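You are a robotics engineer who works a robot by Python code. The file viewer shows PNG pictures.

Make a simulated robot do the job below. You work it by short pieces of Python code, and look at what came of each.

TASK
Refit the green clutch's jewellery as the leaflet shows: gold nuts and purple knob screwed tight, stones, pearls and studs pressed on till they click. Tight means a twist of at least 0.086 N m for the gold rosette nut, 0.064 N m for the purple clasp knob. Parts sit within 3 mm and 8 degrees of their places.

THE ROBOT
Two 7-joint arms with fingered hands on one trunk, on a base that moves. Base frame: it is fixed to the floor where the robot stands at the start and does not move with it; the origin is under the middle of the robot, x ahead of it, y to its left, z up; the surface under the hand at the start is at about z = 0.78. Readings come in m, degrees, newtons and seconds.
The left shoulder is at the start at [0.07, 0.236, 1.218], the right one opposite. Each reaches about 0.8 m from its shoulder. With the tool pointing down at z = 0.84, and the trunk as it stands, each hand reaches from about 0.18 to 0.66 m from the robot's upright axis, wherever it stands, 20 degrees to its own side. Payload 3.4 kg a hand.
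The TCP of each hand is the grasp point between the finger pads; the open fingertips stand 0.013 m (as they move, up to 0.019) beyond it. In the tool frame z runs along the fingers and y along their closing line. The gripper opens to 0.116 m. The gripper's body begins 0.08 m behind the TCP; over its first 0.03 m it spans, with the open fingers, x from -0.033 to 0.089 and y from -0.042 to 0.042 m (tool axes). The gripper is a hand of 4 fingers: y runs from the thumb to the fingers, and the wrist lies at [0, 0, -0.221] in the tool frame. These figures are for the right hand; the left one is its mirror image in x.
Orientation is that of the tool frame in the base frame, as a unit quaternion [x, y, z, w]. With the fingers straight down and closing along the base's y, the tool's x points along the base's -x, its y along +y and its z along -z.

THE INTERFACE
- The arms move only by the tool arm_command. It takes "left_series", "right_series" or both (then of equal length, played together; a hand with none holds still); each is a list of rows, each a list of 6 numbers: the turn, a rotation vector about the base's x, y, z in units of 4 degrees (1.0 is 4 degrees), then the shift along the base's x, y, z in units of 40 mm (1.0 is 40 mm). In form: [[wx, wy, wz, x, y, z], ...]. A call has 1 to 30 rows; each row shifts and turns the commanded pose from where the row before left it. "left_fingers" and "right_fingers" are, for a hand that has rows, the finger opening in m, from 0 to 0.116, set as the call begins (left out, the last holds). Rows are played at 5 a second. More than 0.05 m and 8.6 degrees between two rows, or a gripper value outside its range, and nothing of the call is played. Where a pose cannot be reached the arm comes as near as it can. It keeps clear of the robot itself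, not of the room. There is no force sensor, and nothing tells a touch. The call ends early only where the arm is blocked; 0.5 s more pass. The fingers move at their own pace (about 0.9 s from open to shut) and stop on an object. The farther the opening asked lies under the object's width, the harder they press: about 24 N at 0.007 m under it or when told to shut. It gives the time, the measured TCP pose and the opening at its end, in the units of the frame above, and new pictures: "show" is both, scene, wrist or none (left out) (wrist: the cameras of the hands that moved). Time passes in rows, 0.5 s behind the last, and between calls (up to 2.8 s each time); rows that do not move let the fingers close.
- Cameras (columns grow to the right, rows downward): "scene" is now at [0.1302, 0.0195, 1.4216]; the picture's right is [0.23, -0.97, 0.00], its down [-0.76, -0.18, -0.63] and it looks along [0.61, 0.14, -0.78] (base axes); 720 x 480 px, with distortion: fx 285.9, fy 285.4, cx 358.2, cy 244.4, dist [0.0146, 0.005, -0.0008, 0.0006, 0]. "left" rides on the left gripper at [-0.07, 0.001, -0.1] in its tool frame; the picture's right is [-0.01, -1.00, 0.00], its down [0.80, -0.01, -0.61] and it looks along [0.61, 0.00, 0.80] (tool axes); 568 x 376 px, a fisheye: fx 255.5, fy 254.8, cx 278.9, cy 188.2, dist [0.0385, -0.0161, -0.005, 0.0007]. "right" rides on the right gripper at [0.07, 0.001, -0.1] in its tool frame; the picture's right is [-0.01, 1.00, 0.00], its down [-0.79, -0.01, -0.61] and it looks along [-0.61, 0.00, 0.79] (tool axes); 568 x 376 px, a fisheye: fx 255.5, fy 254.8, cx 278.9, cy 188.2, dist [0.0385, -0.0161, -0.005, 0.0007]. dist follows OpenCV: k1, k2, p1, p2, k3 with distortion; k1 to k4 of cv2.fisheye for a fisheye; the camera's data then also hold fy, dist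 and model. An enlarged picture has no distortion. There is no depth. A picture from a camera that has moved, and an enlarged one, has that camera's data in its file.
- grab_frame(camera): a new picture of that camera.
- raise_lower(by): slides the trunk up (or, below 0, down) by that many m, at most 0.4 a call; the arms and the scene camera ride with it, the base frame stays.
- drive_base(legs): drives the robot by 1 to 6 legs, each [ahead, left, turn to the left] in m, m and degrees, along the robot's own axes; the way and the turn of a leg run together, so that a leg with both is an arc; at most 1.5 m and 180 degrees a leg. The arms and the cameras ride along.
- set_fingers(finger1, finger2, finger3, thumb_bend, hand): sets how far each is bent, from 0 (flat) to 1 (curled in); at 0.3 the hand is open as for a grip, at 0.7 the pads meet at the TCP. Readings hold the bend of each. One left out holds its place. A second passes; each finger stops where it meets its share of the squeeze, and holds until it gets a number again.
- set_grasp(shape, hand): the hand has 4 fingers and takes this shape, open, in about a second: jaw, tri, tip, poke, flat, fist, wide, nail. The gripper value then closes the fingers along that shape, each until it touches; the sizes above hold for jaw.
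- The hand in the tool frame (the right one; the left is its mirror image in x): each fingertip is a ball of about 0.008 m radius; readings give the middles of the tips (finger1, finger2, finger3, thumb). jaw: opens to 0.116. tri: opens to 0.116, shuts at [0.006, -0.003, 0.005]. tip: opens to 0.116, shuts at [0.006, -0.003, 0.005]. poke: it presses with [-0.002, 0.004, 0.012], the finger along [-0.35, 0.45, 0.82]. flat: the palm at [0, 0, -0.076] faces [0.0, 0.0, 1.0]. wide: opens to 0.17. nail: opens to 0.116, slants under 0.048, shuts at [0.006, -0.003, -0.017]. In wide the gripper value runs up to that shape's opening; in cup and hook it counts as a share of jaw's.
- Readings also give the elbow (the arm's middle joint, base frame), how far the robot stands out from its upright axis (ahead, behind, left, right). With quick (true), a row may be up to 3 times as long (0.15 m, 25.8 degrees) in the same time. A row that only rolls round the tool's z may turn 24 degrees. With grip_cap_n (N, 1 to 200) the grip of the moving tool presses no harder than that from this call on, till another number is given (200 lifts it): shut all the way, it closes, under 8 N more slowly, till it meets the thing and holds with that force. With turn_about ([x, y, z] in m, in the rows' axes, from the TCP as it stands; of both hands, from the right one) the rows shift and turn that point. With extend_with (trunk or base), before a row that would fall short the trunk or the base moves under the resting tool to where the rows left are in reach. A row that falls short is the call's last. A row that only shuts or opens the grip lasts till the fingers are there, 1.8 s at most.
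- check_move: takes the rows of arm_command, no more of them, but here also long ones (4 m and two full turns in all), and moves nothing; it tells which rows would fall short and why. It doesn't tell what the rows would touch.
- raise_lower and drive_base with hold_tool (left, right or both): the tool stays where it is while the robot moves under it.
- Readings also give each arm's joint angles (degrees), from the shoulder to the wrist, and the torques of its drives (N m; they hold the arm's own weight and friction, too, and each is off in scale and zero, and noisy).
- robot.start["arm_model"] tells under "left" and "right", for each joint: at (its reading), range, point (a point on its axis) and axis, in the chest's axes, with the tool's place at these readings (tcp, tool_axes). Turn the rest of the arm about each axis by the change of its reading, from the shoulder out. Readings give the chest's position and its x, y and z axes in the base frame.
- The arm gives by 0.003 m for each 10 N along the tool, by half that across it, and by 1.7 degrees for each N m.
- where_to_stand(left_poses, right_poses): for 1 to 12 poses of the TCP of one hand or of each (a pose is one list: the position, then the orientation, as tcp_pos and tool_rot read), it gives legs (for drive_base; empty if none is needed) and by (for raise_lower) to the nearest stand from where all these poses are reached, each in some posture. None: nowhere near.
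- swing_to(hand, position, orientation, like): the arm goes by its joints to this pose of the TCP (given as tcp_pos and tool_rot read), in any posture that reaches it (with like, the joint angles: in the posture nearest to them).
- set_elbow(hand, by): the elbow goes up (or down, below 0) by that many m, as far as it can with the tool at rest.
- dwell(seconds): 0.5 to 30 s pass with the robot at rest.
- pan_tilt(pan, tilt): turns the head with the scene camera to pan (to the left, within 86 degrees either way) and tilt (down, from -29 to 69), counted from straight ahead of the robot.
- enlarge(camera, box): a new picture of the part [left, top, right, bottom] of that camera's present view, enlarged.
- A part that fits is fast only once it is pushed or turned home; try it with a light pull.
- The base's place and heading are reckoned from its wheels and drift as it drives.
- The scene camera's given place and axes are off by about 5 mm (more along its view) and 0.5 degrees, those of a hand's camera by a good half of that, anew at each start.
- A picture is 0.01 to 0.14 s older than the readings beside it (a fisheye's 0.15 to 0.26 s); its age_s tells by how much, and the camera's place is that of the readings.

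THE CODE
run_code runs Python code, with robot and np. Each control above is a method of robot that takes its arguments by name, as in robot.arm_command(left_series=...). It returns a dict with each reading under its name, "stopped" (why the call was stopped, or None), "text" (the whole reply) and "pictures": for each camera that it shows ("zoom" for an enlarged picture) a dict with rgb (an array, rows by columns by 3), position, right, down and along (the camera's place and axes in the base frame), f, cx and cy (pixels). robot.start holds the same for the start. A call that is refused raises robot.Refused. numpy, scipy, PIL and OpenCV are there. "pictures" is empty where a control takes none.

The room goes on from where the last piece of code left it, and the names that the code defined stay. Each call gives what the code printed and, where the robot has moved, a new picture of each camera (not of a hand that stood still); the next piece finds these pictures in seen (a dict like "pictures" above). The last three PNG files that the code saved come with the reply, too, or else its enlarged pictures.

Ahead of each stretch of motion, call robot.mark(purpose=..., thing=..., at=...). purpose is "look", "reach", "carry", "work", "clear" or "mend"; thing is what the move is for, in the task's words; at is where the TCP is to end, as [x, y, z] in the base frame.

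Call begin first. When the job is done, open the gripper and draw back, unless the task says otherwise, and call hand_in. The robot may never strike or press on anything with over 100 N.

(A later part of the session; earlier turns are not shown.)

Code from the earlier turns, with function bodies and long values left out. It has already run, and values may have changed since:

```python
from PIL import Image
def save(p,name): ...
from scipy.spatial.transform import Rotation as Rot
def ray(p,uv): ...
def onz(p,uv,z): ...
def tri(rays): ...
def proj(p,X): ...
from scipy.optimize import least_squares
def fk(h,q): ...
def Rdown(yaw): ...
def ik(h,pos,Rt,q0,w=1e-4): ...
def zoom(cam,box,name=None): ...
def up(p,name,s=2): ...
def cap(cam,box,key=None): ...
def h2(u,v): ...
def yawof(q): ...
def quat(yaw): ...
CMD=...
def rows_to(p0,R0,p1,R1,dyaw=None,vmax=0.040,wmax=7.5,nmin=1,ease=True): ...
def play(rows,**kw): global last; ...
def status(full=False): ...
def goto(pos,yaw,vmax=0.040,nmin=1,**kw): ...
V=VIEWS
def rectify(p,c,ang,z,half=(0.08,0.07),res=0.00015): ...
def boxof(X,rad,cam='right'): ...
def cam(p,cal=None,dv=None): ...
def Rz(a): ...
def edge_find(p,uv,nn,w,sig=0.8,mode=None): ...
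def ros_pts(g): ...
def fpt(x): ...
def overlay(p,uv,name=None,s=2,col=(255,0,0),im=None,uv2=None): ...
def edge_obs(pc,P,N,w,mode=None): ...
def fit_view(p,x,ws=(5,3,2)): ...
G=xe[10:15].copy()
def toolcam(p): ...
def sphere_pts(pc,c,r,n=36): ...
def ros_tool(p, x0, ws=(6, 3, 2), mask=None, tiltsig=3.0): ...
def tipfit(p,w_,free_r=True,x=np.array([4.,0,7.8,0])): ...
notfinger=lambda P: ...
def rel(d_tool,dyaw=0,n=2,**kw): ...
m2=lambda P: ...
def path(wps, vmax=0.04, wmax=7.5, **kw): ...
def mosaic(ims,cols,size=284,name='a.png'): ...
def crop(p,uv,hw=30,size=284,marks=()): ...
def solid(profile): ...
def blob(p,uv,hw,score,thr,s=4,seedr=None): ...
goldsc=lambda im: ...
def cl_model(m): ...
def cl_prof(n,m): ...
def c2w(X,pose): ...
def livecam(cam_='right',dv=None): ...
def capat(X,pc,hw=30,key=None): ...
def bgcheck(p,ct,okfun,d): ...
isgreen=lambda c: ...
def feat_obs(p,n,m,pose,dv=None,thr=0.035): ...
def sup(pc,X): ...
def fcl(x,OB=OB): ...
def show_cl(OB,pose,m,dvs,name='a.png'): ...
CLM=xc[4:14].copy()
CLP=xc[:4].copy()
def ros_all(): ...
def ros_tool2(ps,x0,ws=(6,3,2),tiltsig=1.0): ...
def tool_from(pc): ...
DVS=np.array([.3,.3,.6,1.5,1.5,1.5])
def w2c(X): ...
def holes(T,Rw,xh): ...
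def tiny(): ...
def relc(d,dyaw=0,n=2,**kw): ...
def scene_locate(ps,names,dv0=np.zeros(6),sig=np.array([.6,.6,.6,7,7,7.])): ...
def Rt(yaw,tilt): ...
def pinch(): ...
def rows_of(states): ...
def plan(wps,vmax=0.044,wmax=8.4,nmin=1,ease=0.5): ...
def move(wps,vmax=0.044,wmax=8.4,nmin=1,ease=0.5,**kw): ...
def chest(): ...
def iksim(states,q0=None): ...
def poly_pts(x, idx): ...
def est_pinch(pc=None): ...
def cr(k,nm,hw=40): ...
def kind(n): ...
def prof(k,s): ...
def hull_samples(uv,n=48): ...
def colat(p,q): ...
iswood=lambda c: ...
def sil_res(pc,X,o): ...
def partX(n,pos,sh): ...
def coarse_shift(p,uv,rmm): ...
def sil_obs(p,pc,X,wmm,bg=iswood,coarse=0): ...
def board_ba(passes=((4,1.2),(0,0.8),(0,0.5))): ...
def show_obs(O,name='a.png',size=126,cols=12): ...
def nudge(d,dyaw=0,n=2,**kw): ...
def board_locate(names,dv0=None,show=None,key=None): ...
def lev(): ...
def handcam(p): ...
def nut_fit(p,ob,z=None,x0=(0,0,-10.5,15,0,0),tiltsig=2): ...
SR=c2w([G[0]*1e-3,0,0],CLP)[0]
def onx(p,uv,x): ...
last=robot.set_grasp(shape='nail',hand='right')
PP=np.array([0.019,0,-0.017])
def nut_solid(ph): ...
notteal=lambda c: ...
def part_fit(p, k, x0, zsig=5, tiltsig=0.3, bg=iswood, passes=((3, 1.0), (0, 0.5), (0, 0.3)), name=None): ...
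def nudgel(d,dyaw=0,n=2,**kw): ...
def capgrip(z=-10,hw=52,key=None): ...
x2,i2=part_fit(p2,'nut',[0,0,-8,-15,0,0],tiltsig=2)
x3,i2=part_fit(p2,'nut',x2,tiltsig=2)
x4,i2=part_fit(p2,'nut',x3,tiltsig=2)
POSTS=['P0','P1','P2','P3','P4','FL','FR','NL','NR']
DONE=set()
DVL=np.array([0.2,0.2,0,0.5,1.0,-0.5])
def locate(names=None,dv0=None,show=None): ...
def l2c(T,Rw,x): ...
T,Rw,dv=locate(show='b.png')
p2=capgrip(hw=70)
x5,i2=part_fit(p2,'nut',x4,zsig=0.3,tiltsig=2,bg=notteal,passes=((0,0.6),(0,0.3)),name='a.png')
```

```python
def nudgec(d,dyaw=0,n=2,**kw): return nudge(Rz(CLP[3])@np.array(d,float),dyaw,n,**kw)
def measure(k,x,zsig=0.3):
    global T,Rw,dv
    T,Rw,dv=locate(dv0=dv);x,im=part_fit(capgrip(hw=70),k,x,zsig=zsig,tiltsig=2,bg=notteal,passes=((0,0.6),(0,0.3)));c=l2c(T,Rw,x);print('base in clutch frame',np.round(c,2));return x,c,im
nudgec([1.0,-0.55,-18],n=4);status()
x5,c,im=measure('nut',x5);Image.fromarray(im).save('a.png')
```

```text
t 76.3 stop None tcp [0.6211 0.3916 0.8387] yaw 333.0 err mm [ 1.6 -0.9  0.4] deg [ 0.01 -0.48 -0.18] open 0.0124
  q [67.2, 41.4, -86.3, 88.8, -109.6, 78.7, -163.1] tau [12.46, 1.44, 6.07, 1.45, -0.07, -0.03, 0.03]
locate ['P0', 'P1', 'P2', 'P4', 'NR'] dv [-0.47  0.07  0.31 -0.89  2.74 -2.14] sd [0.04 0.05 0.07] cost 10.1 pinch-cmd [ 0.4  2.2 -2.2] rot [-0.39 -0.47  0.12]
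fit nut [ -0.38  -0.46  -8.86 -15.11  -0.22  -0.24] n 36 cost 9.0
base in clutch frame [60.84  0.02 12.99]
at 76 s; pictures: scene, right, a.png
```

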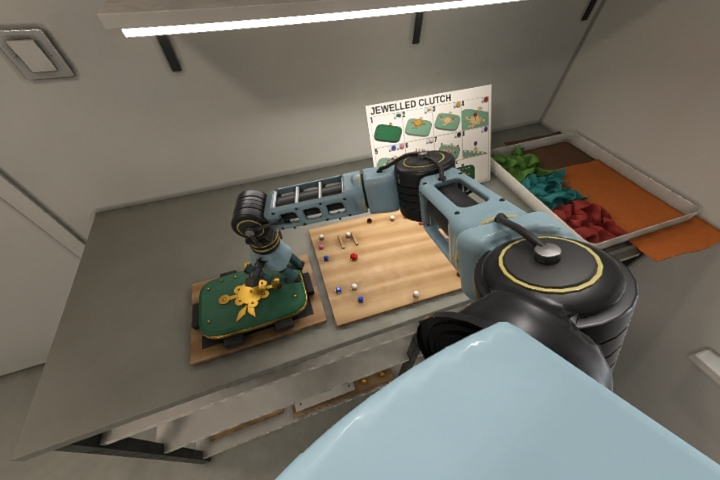

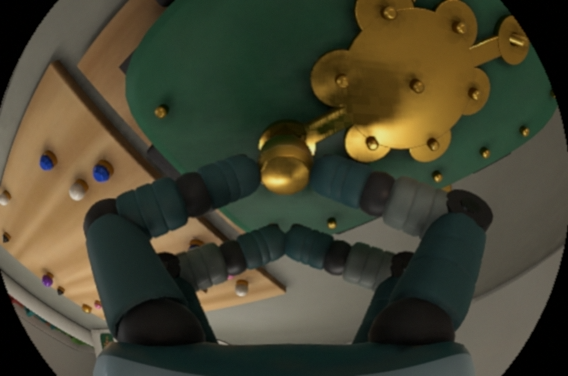

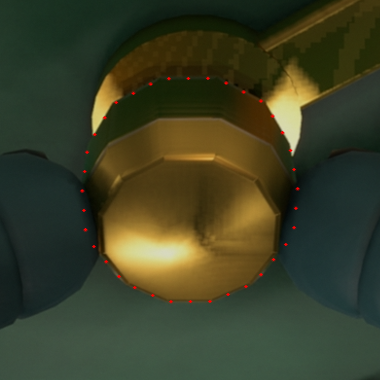

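```python
nudgec([-0.6,0,-4.5],n=3);status()
x5,c,im=measure('nut',np.r_[x5[:2],-8.5,x5[3:]]);Image.fromarray(im).save('a.png')
```

```text
t 77.2 stop None tcp [0.6205 0.3932 0.8349] yaw 333.0 err mm [1.  0.1 1.1] deg [ 0.15 -0.39 -0.18] open 0.0124
  q [66.9, 41.0, -86.4, 88.2, -109.8, 78.3, -163.3] tau [12.64, 0.68, 5.81, 0.94, 0.01, -0.05, 0.04]
locate ['P0', 'P1', 'P2', 'P4', 'NR'] dv [-0.39  0.01  0.21  0.69  2.02 -0.53] sd [0.04 0.05 0.06] cost 10.1 pinch-cmd [ 0.6  2.  -0.3] rot [-0.37 -0.43  0.13]
fit nut [ -0.29  -0.43  -8.68 -15.27  -0.06  -0.95] n 36 cost 7.6
base in clutch frame [60.45  0.06 10.53]
at 77 s; pictures: scene, right, a.png
```

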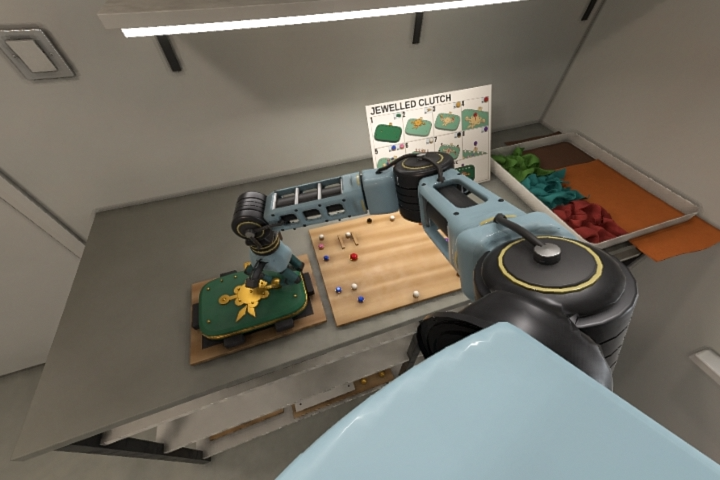

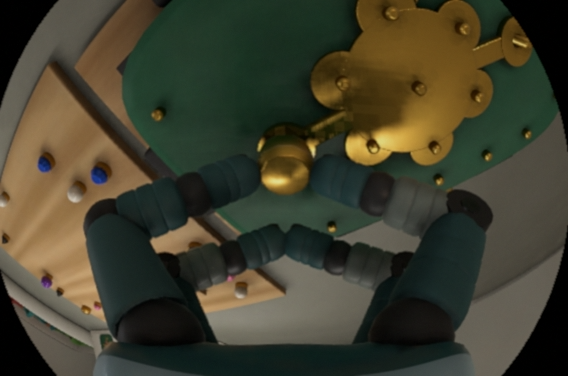

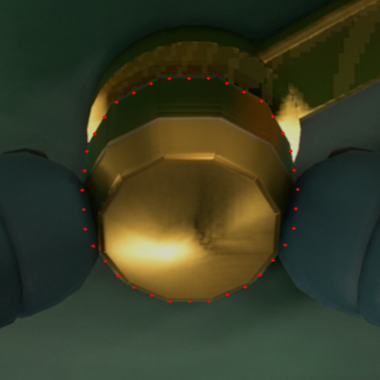

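```python
nudgec([-0.1,0,-2],n=2);status()
x5,c,im=measure('nut',np.r_[x5[:2],-8.5,x5[3:]]);Image.fromarray(im).save('a.png')
```

```text
t 78.0 stop None tcp [0.6207 0.3928 0.8331] yaw 333.0 err mm [ 1.2 -0.4  1.3] deg [ 0.15 -0.39 -0.18] open 0.0111
  q [66.8, 40.8, -86.5, 87.8, -109.8, 78.1, -163.4] tau [13.12, 1.24, 5.9, 1.68, -0.02, -0.27, -0.04]
locate ['P0', 'P1', 'P2', 'P4', 'NR'] dv [-0.49 -0.16  0.42 -0.5   2.62 -2.08] sd [0.04 0.06 0.07] cost 23.0 pinch-cmd [ 0.3  2.8 -1. ] rot [-0.34 -0.6   0.24]
fit nut [ -0.18   0.15  -9.23 -15.27   0.37  -0.01] n 36 cost 13.2
base in clutch frame [59.99 -0.57  7.29]
at 78 s; pictures: scene, a.png
```

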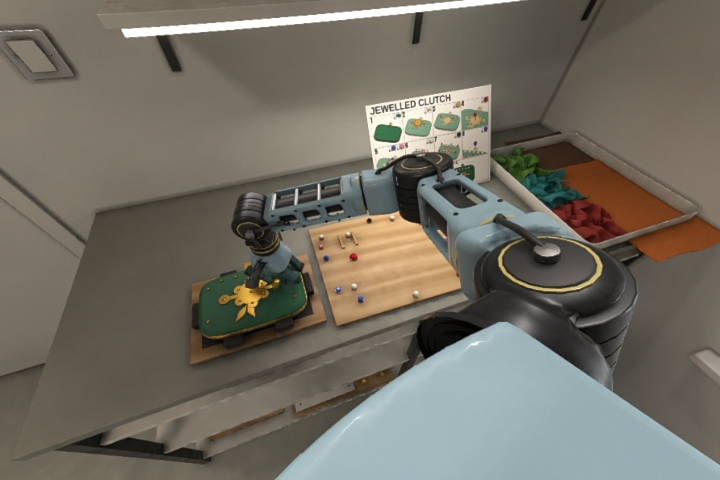

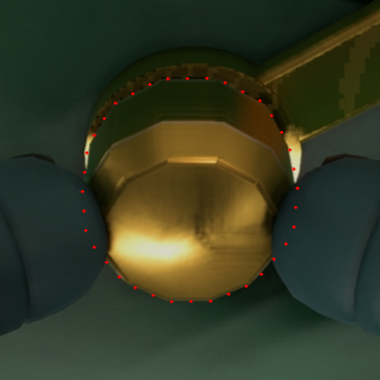

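```python
robot.mark(purpose='work',thing='gold nut',at=list(CMD['pos']))
def screw(dyaw,dz,shift=(0,0),**kw):
    return move([(pinch()+Rz(CLP[3])@np.r_[shift,dz]*1e-3,CMD['yaw']+dyaw,CMD['tilt'])],ease=0.25,**kw)
screw(-90,-1.0);status(True)
x5,c,im=measure('nut',np.r_[x5[:2],-8.3,x5[3:]],zsig=0.6);p=capgrip(hw=70);save(p,'a.png')
c=cap('scene',[250,265,305,305]);save(c,'b.png')
```

```text
t 81.0 stop None tcp [0.5934 0.3851 0.8326] yaw 243.0 err mm [0.3 0.5 1.8] deg [-0.27  0.25  0.09] open 0.0111
  q [60.2, 41.7, -78.7, 91.6, -111.7, 83.8, -73.2] tau [11.67, 0.85, 4.2, 2.02, 0.26, 0.04, -0.02]
  tips [[0.0191, 0.0165, -0.0191], [-0.0192, 0.0068, -0.0171], [-0.0193, -0.0067, -0.0182], [0.0192, -0.0151, -0.019]] bend [0.7, 0.76, 0.76, 0.48] chest [0.0889, 0.3103, 1.2149] base [0.0883, 0.3087, 30.4]
locate ['P3', 'P4', 'FR'] dv [-0.09  0.15  0.48  0.81  2.27 -1.63] sd [0.06 0.07 0.36] cost 7.3 pinch-cmd [ 1.1  3.9 -1.1] rot [-0.21  0.3   0.61]
fit nut [ -1.1   -0.58  -9.17 -14.51  -0.01   0.78] n 36 cost 4.6
base in clutch frame [59.89  0.08  6.25]
at 81 s; pictures: scene, right, a.png, b.png
```

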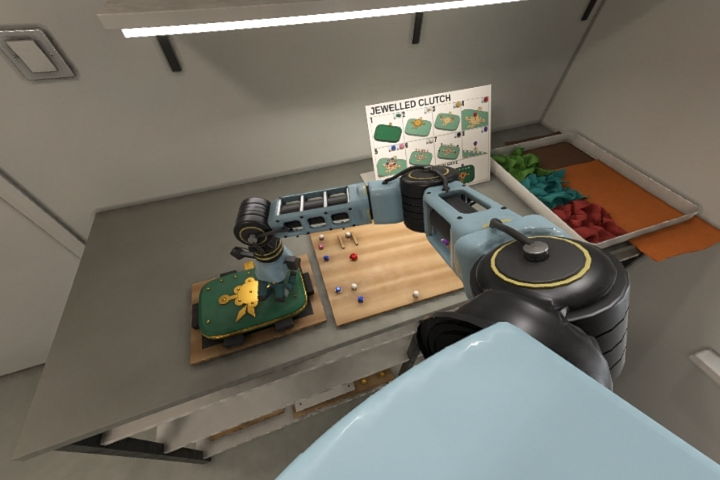

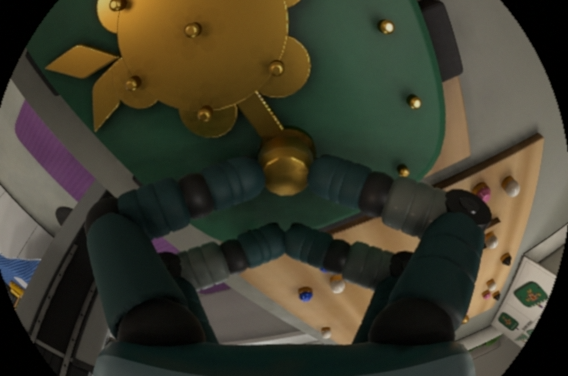

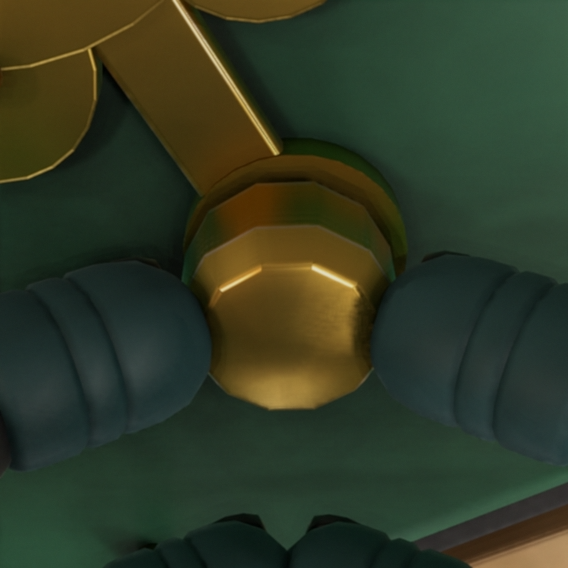

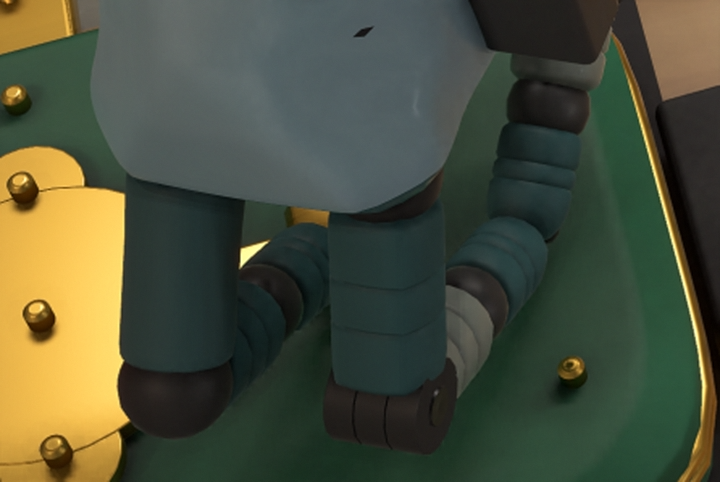

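```python
screw(-90,-0.5,shift=(0.3,0.3));status(True)
x5,c,im=measure('nut',np.r_[x5[:2],-8.8,x5[3:]],zsig=0.6);p=capgrip(hw=70);save(p,'a.png')
c=cap('scene',[255,270,305,305]);save(c,'b.png')
```

```text
t 84.1 stop None tcp [0.5861 0.4112 0.8321] yaw 153.0 err mm [1.2 0.5 1.8] deg [-0.15 -0.08 -0.18] open 0.0112
  q [53.5, 37.2, -69.5, 90.0, -116.5, 86.2, 16.0] tau [9.56, -0.32, 4.69, 3.24, 0.24, -0.19, 0.02]
  tips [[0.0191, 0.0165, -0.0191], [-0.0192, 0.0068, -0.0171], [-0.0193, -0.0067, -0.0182], [0.0192, -0.0151, -0.019]] bend [0.71, 0.76, 0.76, 0.48] chest [0.0889, 0.3103, 1.215] base [0.0883, 0.3087, 30.4]
locate ['P0', 'P1', 'P2', 'P3', 'P4', 'FL', 'FR'] dv [ 0.48  0.28  0.83  0.1   0.89 -1.32] sd [0.02 0.03 0.35] cost 14.7 pinch-cmd [ 1.8  2.8 -0.5] rot [0.45 0.13 0.63]
fit nut [ -0.63  -0.68  -9.03 -12.97  -0.05   0.54] n 34 cost 2.6
base in clutch frame [60.28  0.17  6.5 ]
at 84 s; pictures: scene, right, a.png, b.png
```

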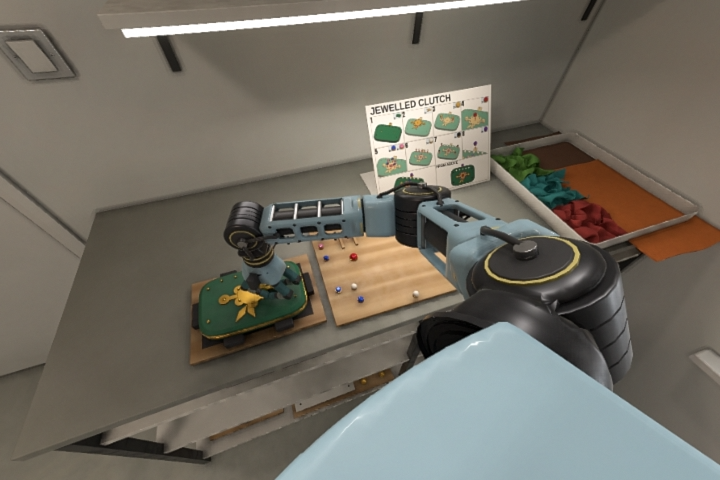

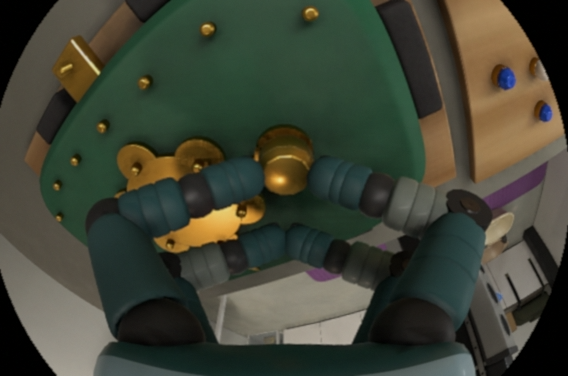

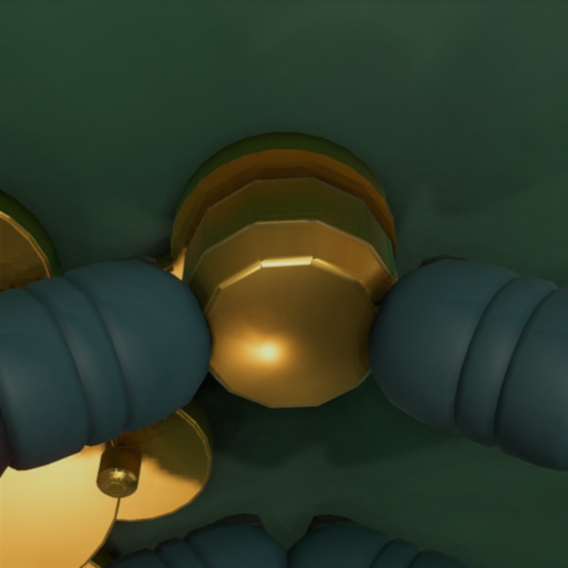

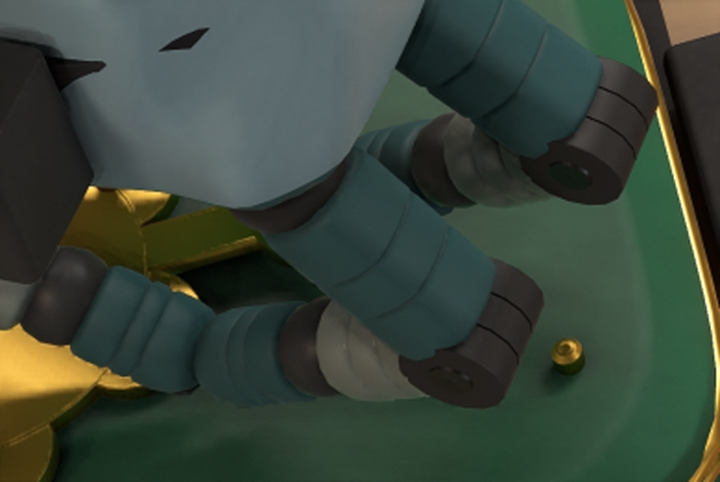

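```python
def onaxis(T,Rw,x,ax):
    c=l2c(T,Rw,x);o=w2c(T+Rw@toolcam(V['n1f'])['position'])[0];d=c-o;t=((np.array(ax)-o[:2])@d[:2])/(d[:2]@d[:2]);return o+t*d
print(onaxis(T,Rw,x5,(G[0],0)))
p0=pinch()
move([(p0+[0,0,0.0002],143,8.5),(p0+[0,0,-0.0001],80,9),(p0+[0,0,-0.0004],12,9)],ease=0.25);status(True)
x5,c,im=measure('nut',np.r_[x5[:2],-8.8,x5[3:]],zsig=0.6);print(onaxis(T,Rw,x5,(G[0],0)));p=capgrip(hw=70);save(p,'a.png')
```

```text
[60.1932  0.0047  6.2138]
t 88.5 stop None tcp [0.6226 0.4068 0.8348] yaw 12.0 err mm [-0.7  0.6  2.4] deg [ 0.08  0.13 -0.02] open 0.0111
  q [38.7, 32.4, -49.7, 91.9, -139.0, 91.5, 149.8] tau [8.91, 1.4, 4.16, 2.23, -0.02, 0.27, -0.07]
  tips [[0.0191, 0.0165, -0.0191], [-0.0192, 0.0068, -0.0171], [-0.0193, -0.0067, -0.0182], [0.0192, -0.0151, -0.019]] bend [0.71, 0.76, 0.76, 0.48] chest [0.0887, 0.3107, 1.2187] base [0.0883, 0.3087, 30.4]
locate ['P1', 'P2', 'NR'] dv [-0.3   0.07  1.25 -1.42  0.41 -1.39] sd [0.1  0.07 0.25] cost 9.0 pinch-cmd [-0.3  2.2  0.3] rot [-0.31  0.23  1.18]
fit nut [ -0.74  -0.26  -9.36 -18.28   0.27  -0.25] n 35 cost 8.4
base in clutch frame [60.18 -0.39  6.49]
[60.1106 -0.0158  6.017 ]
at 89 s; pictures: scene, right, a.png
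```

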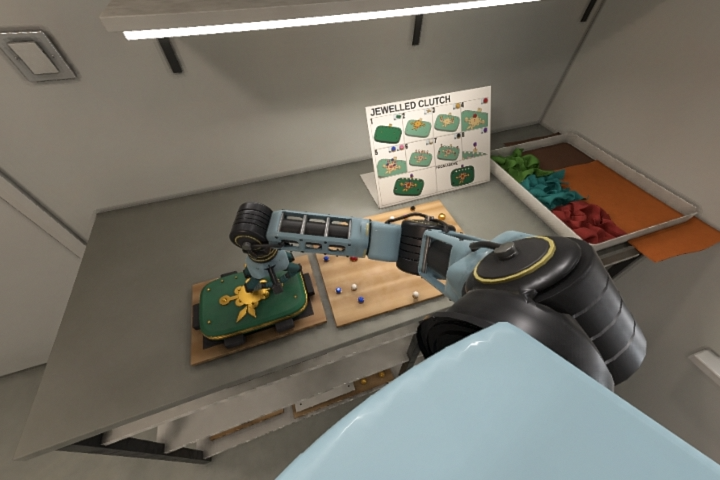

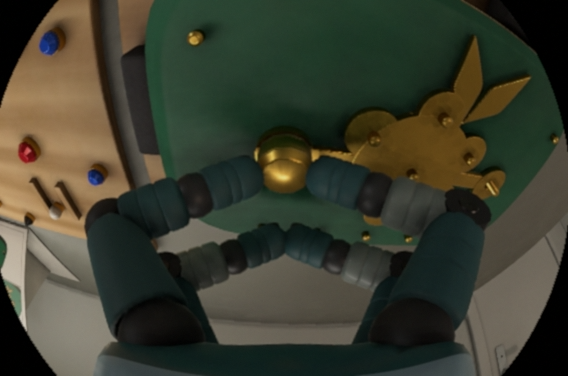

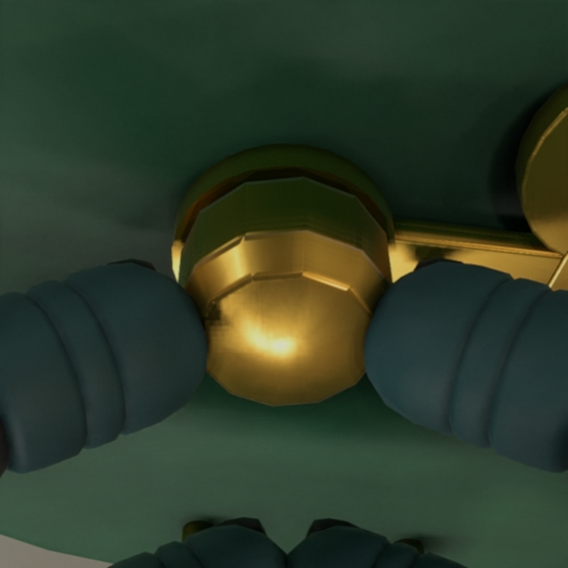

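```python
p0=pinch()
play([[0]*6],right_fingers=0.031)
move([(p0+[0,0,0.004],35,9),(p0+[0,0,0.005],190,8)],ease=0.25);status(True)
T,Rw,dv=locate(dv0=DVL)
p=capgrip(z=-14,hw=70,key='n1h');save(p,'a.png')
x6,im=part_fit(p,'nut',[0,0,-14,-15,0,0],zsig=1,tiltsig=1,bg=notteal,passes=((0,1.5),(0,0.6),(0,0.3)),name='c.png');print(l2c(T,Rw,x6),onaxis(T,Rw,x6,(G[0],0)))
c=cap('scene',[255,265,305,300],'sn1');save(c,'b.png')
```

```text
t 95.1 stop None tcp [0.5823 0.3999 0.8379] yaw 190.0 err mm [0.8 1.8 0.9] deg [-0.13  0.51  0.25] open 0.0314
  q [55.7, 37.2, -70.4, 85.8, -108.9, 89.2, -25.0] tau [13.49, 0.71, 6.16, 2.67, 0.28, 0.1, -0.11]
  tips [[0.0192, 0.0242, -0.0183], [-0.0188, 0.0228, -0.018], [-0.0191, -0.0224, -0.0178], [0.0182, -0.0239, -0.0171]] bend [0.63, 0.63, 0.63, 0.48] chest [0.0893, 0.3106, 1.2186] base [0.0883, 0.3087, 30.4]
locate ['P1', 'P2', 'P3', 'P4', 'FR', 'NL', 'NR'] dv [ 0.17  0.1  -0.08 -0.03  1.92 -3.06] sd [0.02 0.02 0.06] cost 27.3 pinch-cmd [ 1.5  3.5 -1.3] rot [ 0.07  0.48 -0.06]
fit nut [ -0.56  -0.68 -13.32  -6.94  -0.24  -0.1 ] n 48 cost 2.6
[60.1193  0.2085  6.0083] [60.1461 -0.0069  5.7221]
at 95 s; pictures: scene, right, a.png, c.png, b.png
```

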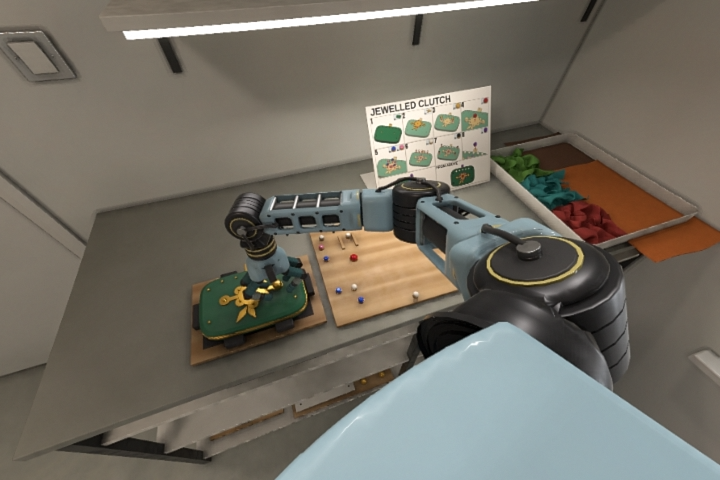

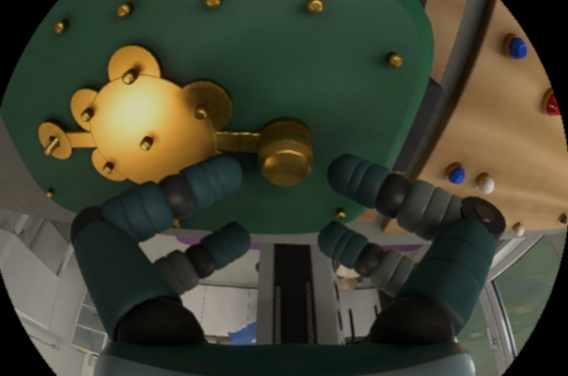

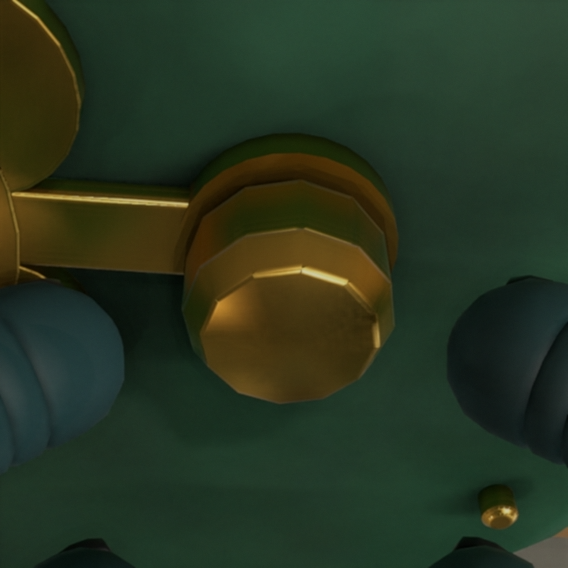

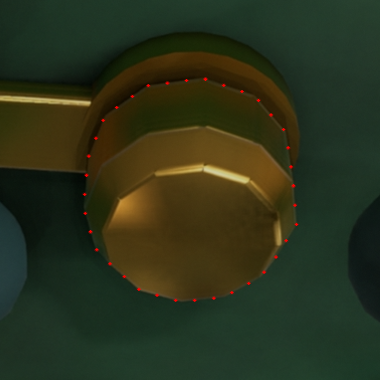

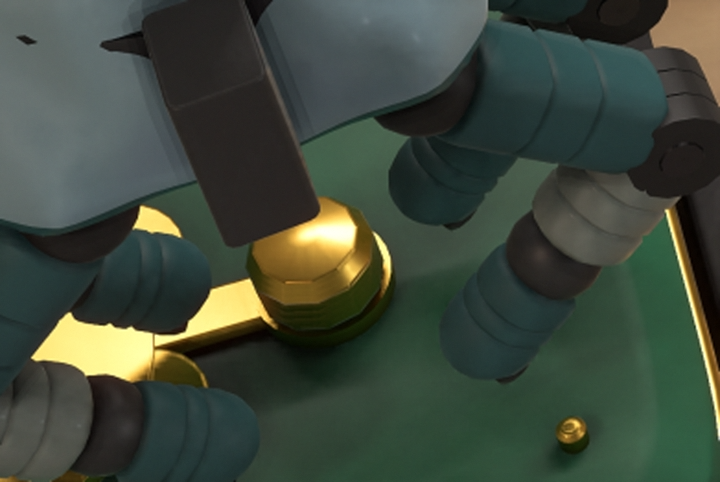

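```python
pcn=w2c(T+Rw@PP)[0];print(pcn)
pg=pinch()+Rz(CLP[3])@np.array([G[0]-pcn[0],-pcn[1],14.0-pcn[2]])*1e-3+[0.0005,0.0006,0];print(pg-pinch())
move([(pg+[0,0,0.005],295,8),(pg,318,8)],ease=0.25);status()
T,Rw,dv=locate(dv0=DVL)
x6,im=part_fit(capgrip(z=-9,hw=70),'nut',[0,0,-8.5,-15,0,0],zsig=1,tiltsig=1,bg=notteal,passes=((0,1.5),(0,0.6),(0,0.3)),name='c.png');print(l2c(T,Rw,x6),onaxis(T,Rw,x6,(G[0],0)),w2c(T+Rw@PP))
```

```text
[59.4106  0.8144 19.3228]
[-0.0003 -0.0003 -0.0053]
t 98.9 stop None tcp [0.6199 0.3866 0.8341] yaw 318.0 err mm [ 2.1 -0.7  2.4] deg [-0.38 -0.33  0.04] open 0.0314
  q [66.7, 38.9, -87.6, 88.8, -115.2, 82.2, -144.8] tau [13.15, 1.28, 5.76, 2.05, -0.11, 0.07, -0.18]
locate ['P1', 'P2', 'P4', 'FR', 'NR'] dv [-0.46  0.05 -0.33 -0.6   2.81 -0.81] sd [0.04 0.06 0.06] cost 8.8 pinch-cmd [ 0.9  3.5 -0.4] rot [-0.72 -0.17 -0.24]
fit nut [ -0.26   0.44  -9.2  -14.08   0.14   0.33] n 48 cost 10.9
[60.1899 -0.085   5.7311] [60.2385 -0.0388  5.647 ] [[59.5799  0.0385 14.923 ]]
at 99 s; pictures: scene, right, c.png
```

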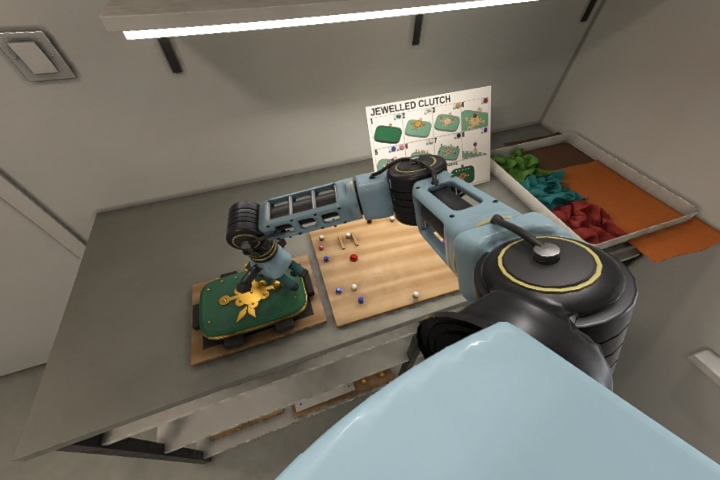

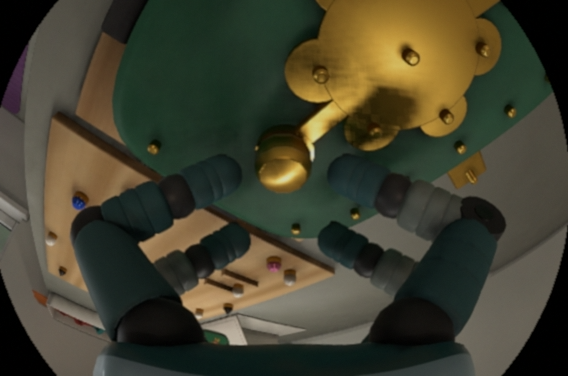

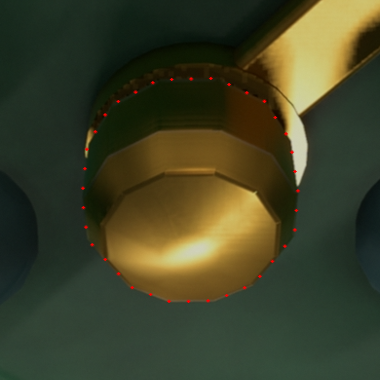

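```python
move([(pinch()+[0.0003,-0.0005,-0.0008],318,8)],nmin=3,right_fingers=0.0,grip_cap_n=8);status(True)
screw(-128,-0.2);status(True)
x6,c,im=measure('nut',[0,0,-8.8,-15,0,0],zsig=1);print(onaxis(T,Rw,x6,(G[0],0)),w2c(T+Rw@PP));p=capgrip(hw=70);save(p,'a.png')
c=cap('scene',[255,265,305,300],'sn2');save(c,'b.png')
```

```text
t 100.8 stop None tcp [0.6181 0.388  0.8326] yaw 318.0 err mm [-0.   1.2  1.7] deg [-0.38 -0.33  0.04] open 0.0119
  q [66.6, 38.8, -87.6, 88.9, -115.3, 82.2, -144.5] tau [12.98, 1.19, 6.1, 1.51, 0.14, 0.18, -0.04]
  tips [[0.0191, 0.0161, -0.0184], [-0.0187, 0.006, -0.0191], [-0.0192, -0.0058, -0.019], [0.0188, -0.0157, -0.0179]] bend [0.7, 0.77, 0.77, 0.48] chest [0.0895, 0.3106, 1.2186] base [0.0883, 0.3087, 30.4]
t 104.7 stop None tcp [0.5822 0.3986 0.8335] yaw 190.0 err mm [0.7 1.3 2.8] deg [-0.23  0.27  0.13] open 0.0113
  q [55.1, 37.2, -70.3, 85.8, -109.6, 88.8, -25.0] tau [10.79, 2.01, 4.8, 2.36, 0.36, 0.39, 0.06]
  tips [[0.0192, 0.0146, -0.0199], [-0.0187, 0.006, -0.0191], [-0.0192, -0.0058, -0.019], [0.0188, -0.0157, -0.0179]] bend [0.71, 0.77, 0.77, 0.48] chest [0.0894, 0.3109, 1.2187] base [0.0884, 0.3087, 30.4]
locate ['P1', 'P2', 'P4', 'FR', 'NR'] dv [ 0.28  0.25  1.43  1.32  0.75 -1.2 ] sd [0.03 0.03 0.06] cost 25.1 pinch-cmd [1.1 3.3 0.6] rot [0.02 0.54 1.52]
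fit nut [  0.1    0.22  -8.92 -12.75  -0.01  -0.39] n 38 cost 2.6
base in clutch frame [60.11  0.43  5.96]
[60.1655 -0.005   5.409 ] [[60.3463  0.4329 14.8743]]
at 105 s; pictures: scene, right, a.png, b.png
```

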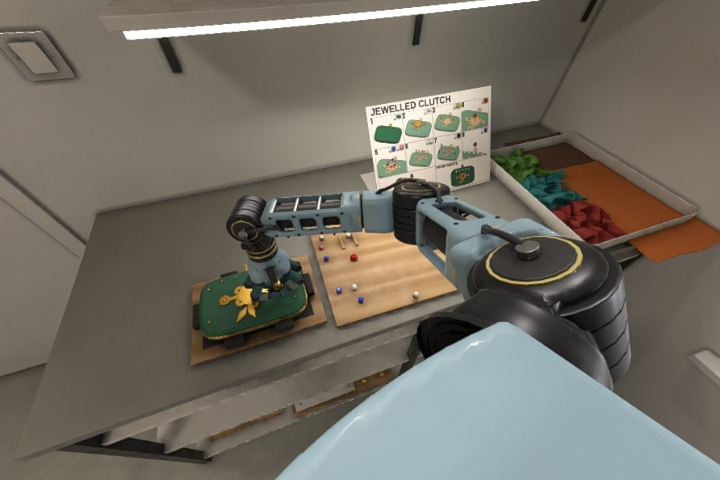

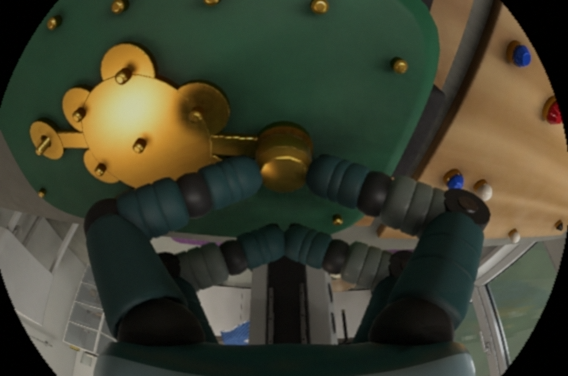

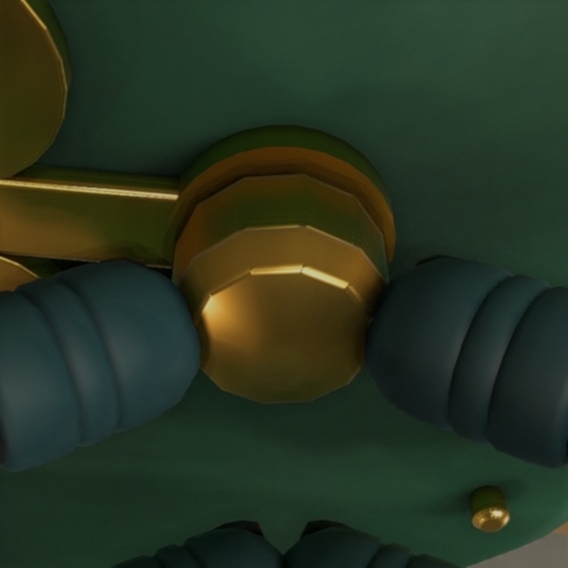

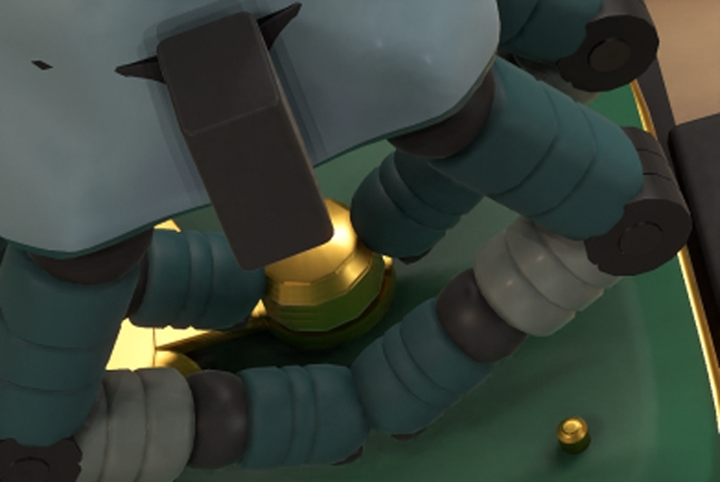

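```python
screw(-165,-0.4);status(True)
x6,c,im=measure('nut',[0,0,-8.8,-15,0,0],zsig=1);print(onaxis(T,Rw,x6,(G[0],0)),w2c(T+Rw@PP));p=capgrip(hw=70);save(p,'a.png')
```

```text
t 109.6 stop None tcp [0.6226 0.4118 0.8325] yaw 25.0 err mm [1.  1.8 2.2] deg [-0.09 -0.13 -0.11] open 0.0107
  q [40.8, 33.5, -52.3, 91.0, -135.3, 89.1, 137.7] tau [10.84, 0.55, 4.06, 3.04, -0.04, -0.06, 0.01]
  tips [[0.0193, 0.0153, -0.0182], [-0.0191, 0.0053, -0.0186], [-0.0192, -0.0061, -0.0175], [0.0188, -0.0157, -0.0179]] bend [0.71, 0.76, 0.76, 0.48] chest [0.0887, 0.3105, 1.217] base [0.0883, 0.3087, 30.4]
locate ['P4', 'NR'] dv [-0.05  0.17  1.17  0.45  0.57 -0.66] sd [0.09 0.04 0.27] cost 6.9 pinch-cmd [-0.1  3.4  2.1] rot [-0.06  0.21  1.14]
fit nut [ -0.43   0.27  -9.74 -11.48   0.06   0.76] n 35 cost 4.1
base in clutch frame [60.18 -0.3   6.21]
[60.0815 -0.0502  5.8633] [[60.0874 -0.7555 15.9541]]
at 110 s; pictures: scene, right, a.png
```

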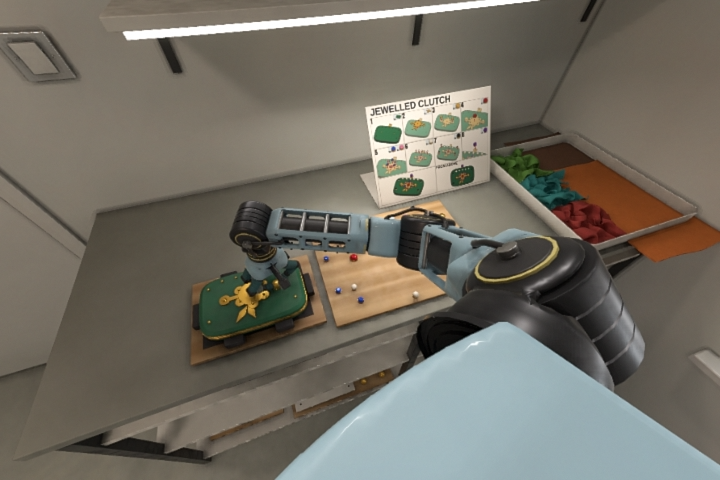

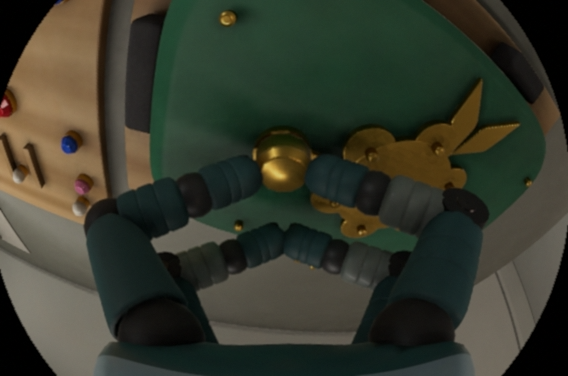

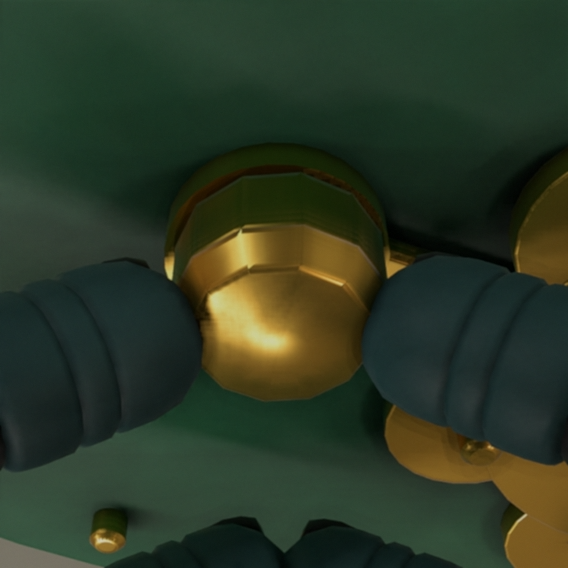

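```python
p0=pinch()
play([[0]*6],right_fingers=0.031)
move([(p0+[0,0,0.004],48,8),(p0+[0,0.0008,0.0065],190,8)],ease=0.25);status()
T,Rw,dv=locate(dv0=DVL)
p=capgrip(z=-14,hw=70,key='n1i')
x6,im=part_fit(p,'nut',[0,0,-14,-15,0,0],zsig=1,tiltsig=1,bg=notteal,passes=((0,1.5),(0,0.6),(0,0.3)));print(l2c(T,Rw,x6),onaxis(T,Rw,x6,(G[0],0)))
c=cap('scene',[255,265,305,300],'sn3')
mosaic([V['n1h']['rgb'][100:430,130:460],p['rgb'][100:430,130:460],V['sn1']['rgb'][170:470,230:610],c['rgb'][170:470,230:610]],2,600)
```

```text
t 115.5 stop None tcp [0.582  0.3981 0.8384] yaw 190.0 err mm [ 0.5 -0.   1.6] deg [-0.12  0.28  0.13] open 0.0308
  q [56.2, 37.4, -71.0, 86.0, -108.7, 88.9, -24.7] tau [13.45, 0.45, 5.79, 2.54, 0.13, 0.04, -0.07]
locate ['P1', 'P2', 'P3', 'P4', 'FR', 'NL', 'NR'] dv [ 0.28  0.34 -0.35  1.17  2.15 -0.84] sd [0.02 0.03 0.06] cost 29.6 pinch-cmd [ 1.5  3.3 -0.2] rot [ 0.16  0.55 -0.21]
fit nut [ -0.75  -0.59 -14.95 -24.18  -0.69   0.12] n 48 cost 5.6
[60.1602  0.0908  5.2384] [60.1713 -0.0036  5.1113]
at 116 s; pictures: scene, right, a.png
```

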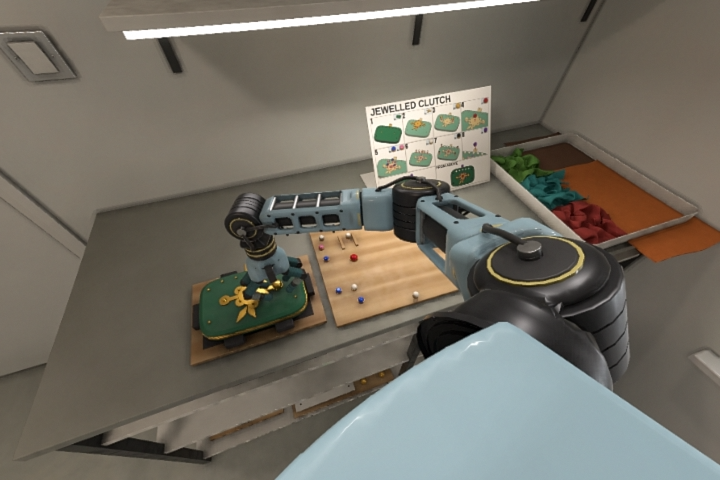

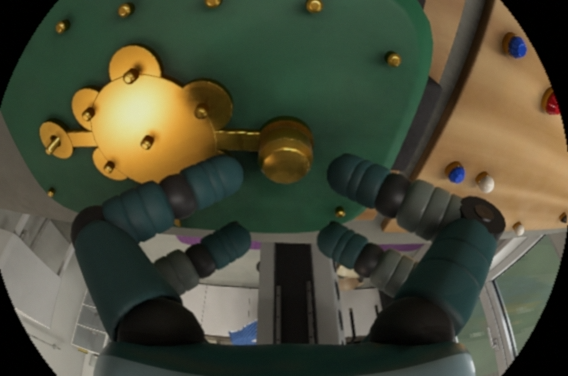

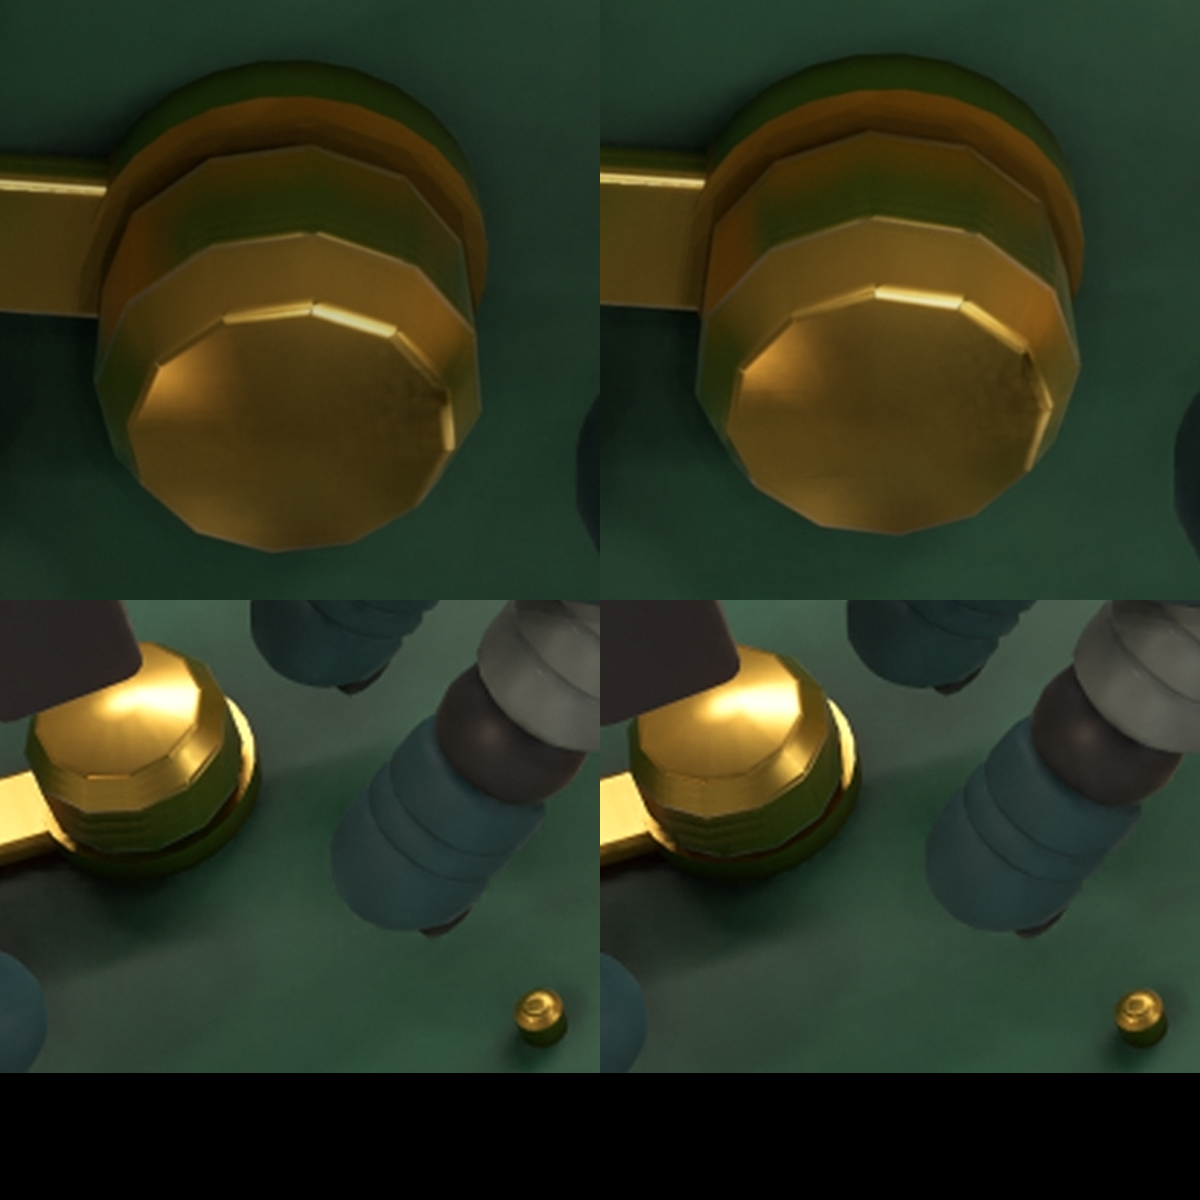

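```python
def regrip(ax,yaw,zp,cap_n,k='nut',tilt=8,bias=(0.0005,0.0003,-0.0003)):
    pcn=w2c(T+Rw@PP)[0];pg=pinch()+Rz(CLP[3])@np.array([ax[0]-pcn[0],ax[1]-pcn[1],zp-pcn[2]])*1e-3+np.array(bias)
    move([(pg+[0,0,0.005],yaw-23,tilt),(pg,yaw,tilt)],ease=0.25);status()
    play([[0]*6]*3,right_fingers=0.0,grip_cap_n=cap_n);status(True)
def look_nut(ax,name='a.png',ph=-15):
    x6,c,im=measure('nut',[0,0,-9,ph,0,0],zsig=1);print('on axis',onaxis(T,Rw,x6,ax),'pinch',w2c(T+Rw@PP));p=capgrip(hw=70);save(p,name);return x6
regrip((G[0],0),331,13.9,8)
x6=look_nut((G[0],0),'a.png')
screw(-225,-0.2);status()
x6=look_nut((G[0],0),'b.png')
```

```text
t 119.8 stop None tcp [0.6224 0.3933 0.8322] yaw 331.0 err mm [1.8 2.2 2. ] deg [-0.18 -0.01 -0.03] open 0.0308
  q [67.6, 39.0, -89.3, 89.0, -115.3, 79.8, -157.0] tau [13.0, 1.49, 6.12, 1.4, -0.02, -0.06, -0.08]
t 121.7 stop None tcp [0.6225 0.3932 0.8321] yaw 331.0 err mm [1.9 2.1 1.9] deg [-0.29  0.01 -0.18] open 0.0125
  q [67.6, 39.0, -89.2, 89.0, -115.3, 79.7, -156.9] tau [13.28, 0.75, 5.95, 1.75, -0.07, 0.01, 0.0]
  tips [[0.0194, 0.0158, -0.0184], [-0.0192, 0.0063, -0.0192], [-0.0195, -0.0058, -0.0185], [0.0187, -0.0173, -0.0178]] bend [0.71, 0.76, 0.77, 0.48] chest [0.089, 0.3101, 1.218] base [0.0883, 0.3087, 30.4]
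locate ['P0', 'P1', 'P2', 'P4', 'NR'] dv [-0.34  0.08  0.38  0.02  2.38 -1.63] sd [0.04 0.05 0.06] cost 19.1 pinch-cmd [ 0.8  4.1 -0.8] rot [-0.59 -0.02  0.39]
fit nut [ -0.78   0.51 -10.05 -15.07   2.49  -0.63] n 40 cost 18.5
base in clutch frame [59.98  0.23  2.91]
on axis [59.9383  0.1708  2.9935] pinch [[59.0249 -0.1436 12.9474]]
t 128.3 stop None tcp [0.597  0.4227 0.8325] yaw 106.0 err mm [0.8 0.9 2.5] deg [ 0.04 -0.13 -0.12] open 0.0099
  q [46.5, 37.1, -59.9, 89.3, -119.0, 83.0, 57.4] tau [10.76, 0.87, 4.33, 2.42, -0.09, -0.31, -0.03]
locate ['P1', 'P4', 'FR', 'NR'] dv [ 0.54 -0.33  1.05 -0.88 -0.05 -2.35] sd [0.03 0.04 0.09] cost 14.4 pinch-cmd [1.  1.9 0.8] rot [ 0.56 -0.46  0.99]
fit nut [ -0.72   0.21  -9.52 -10.25  -0.38  -0.11] n 34 cost 1.6
base in clutch frame [60.45  0.01  4.85]
on axis [60.2108 -0.0403  4.5416] pinch [[61.2837 -0.1156 14.3617]]
at 128 s; pictures: scene, right, a.png, b.png
```

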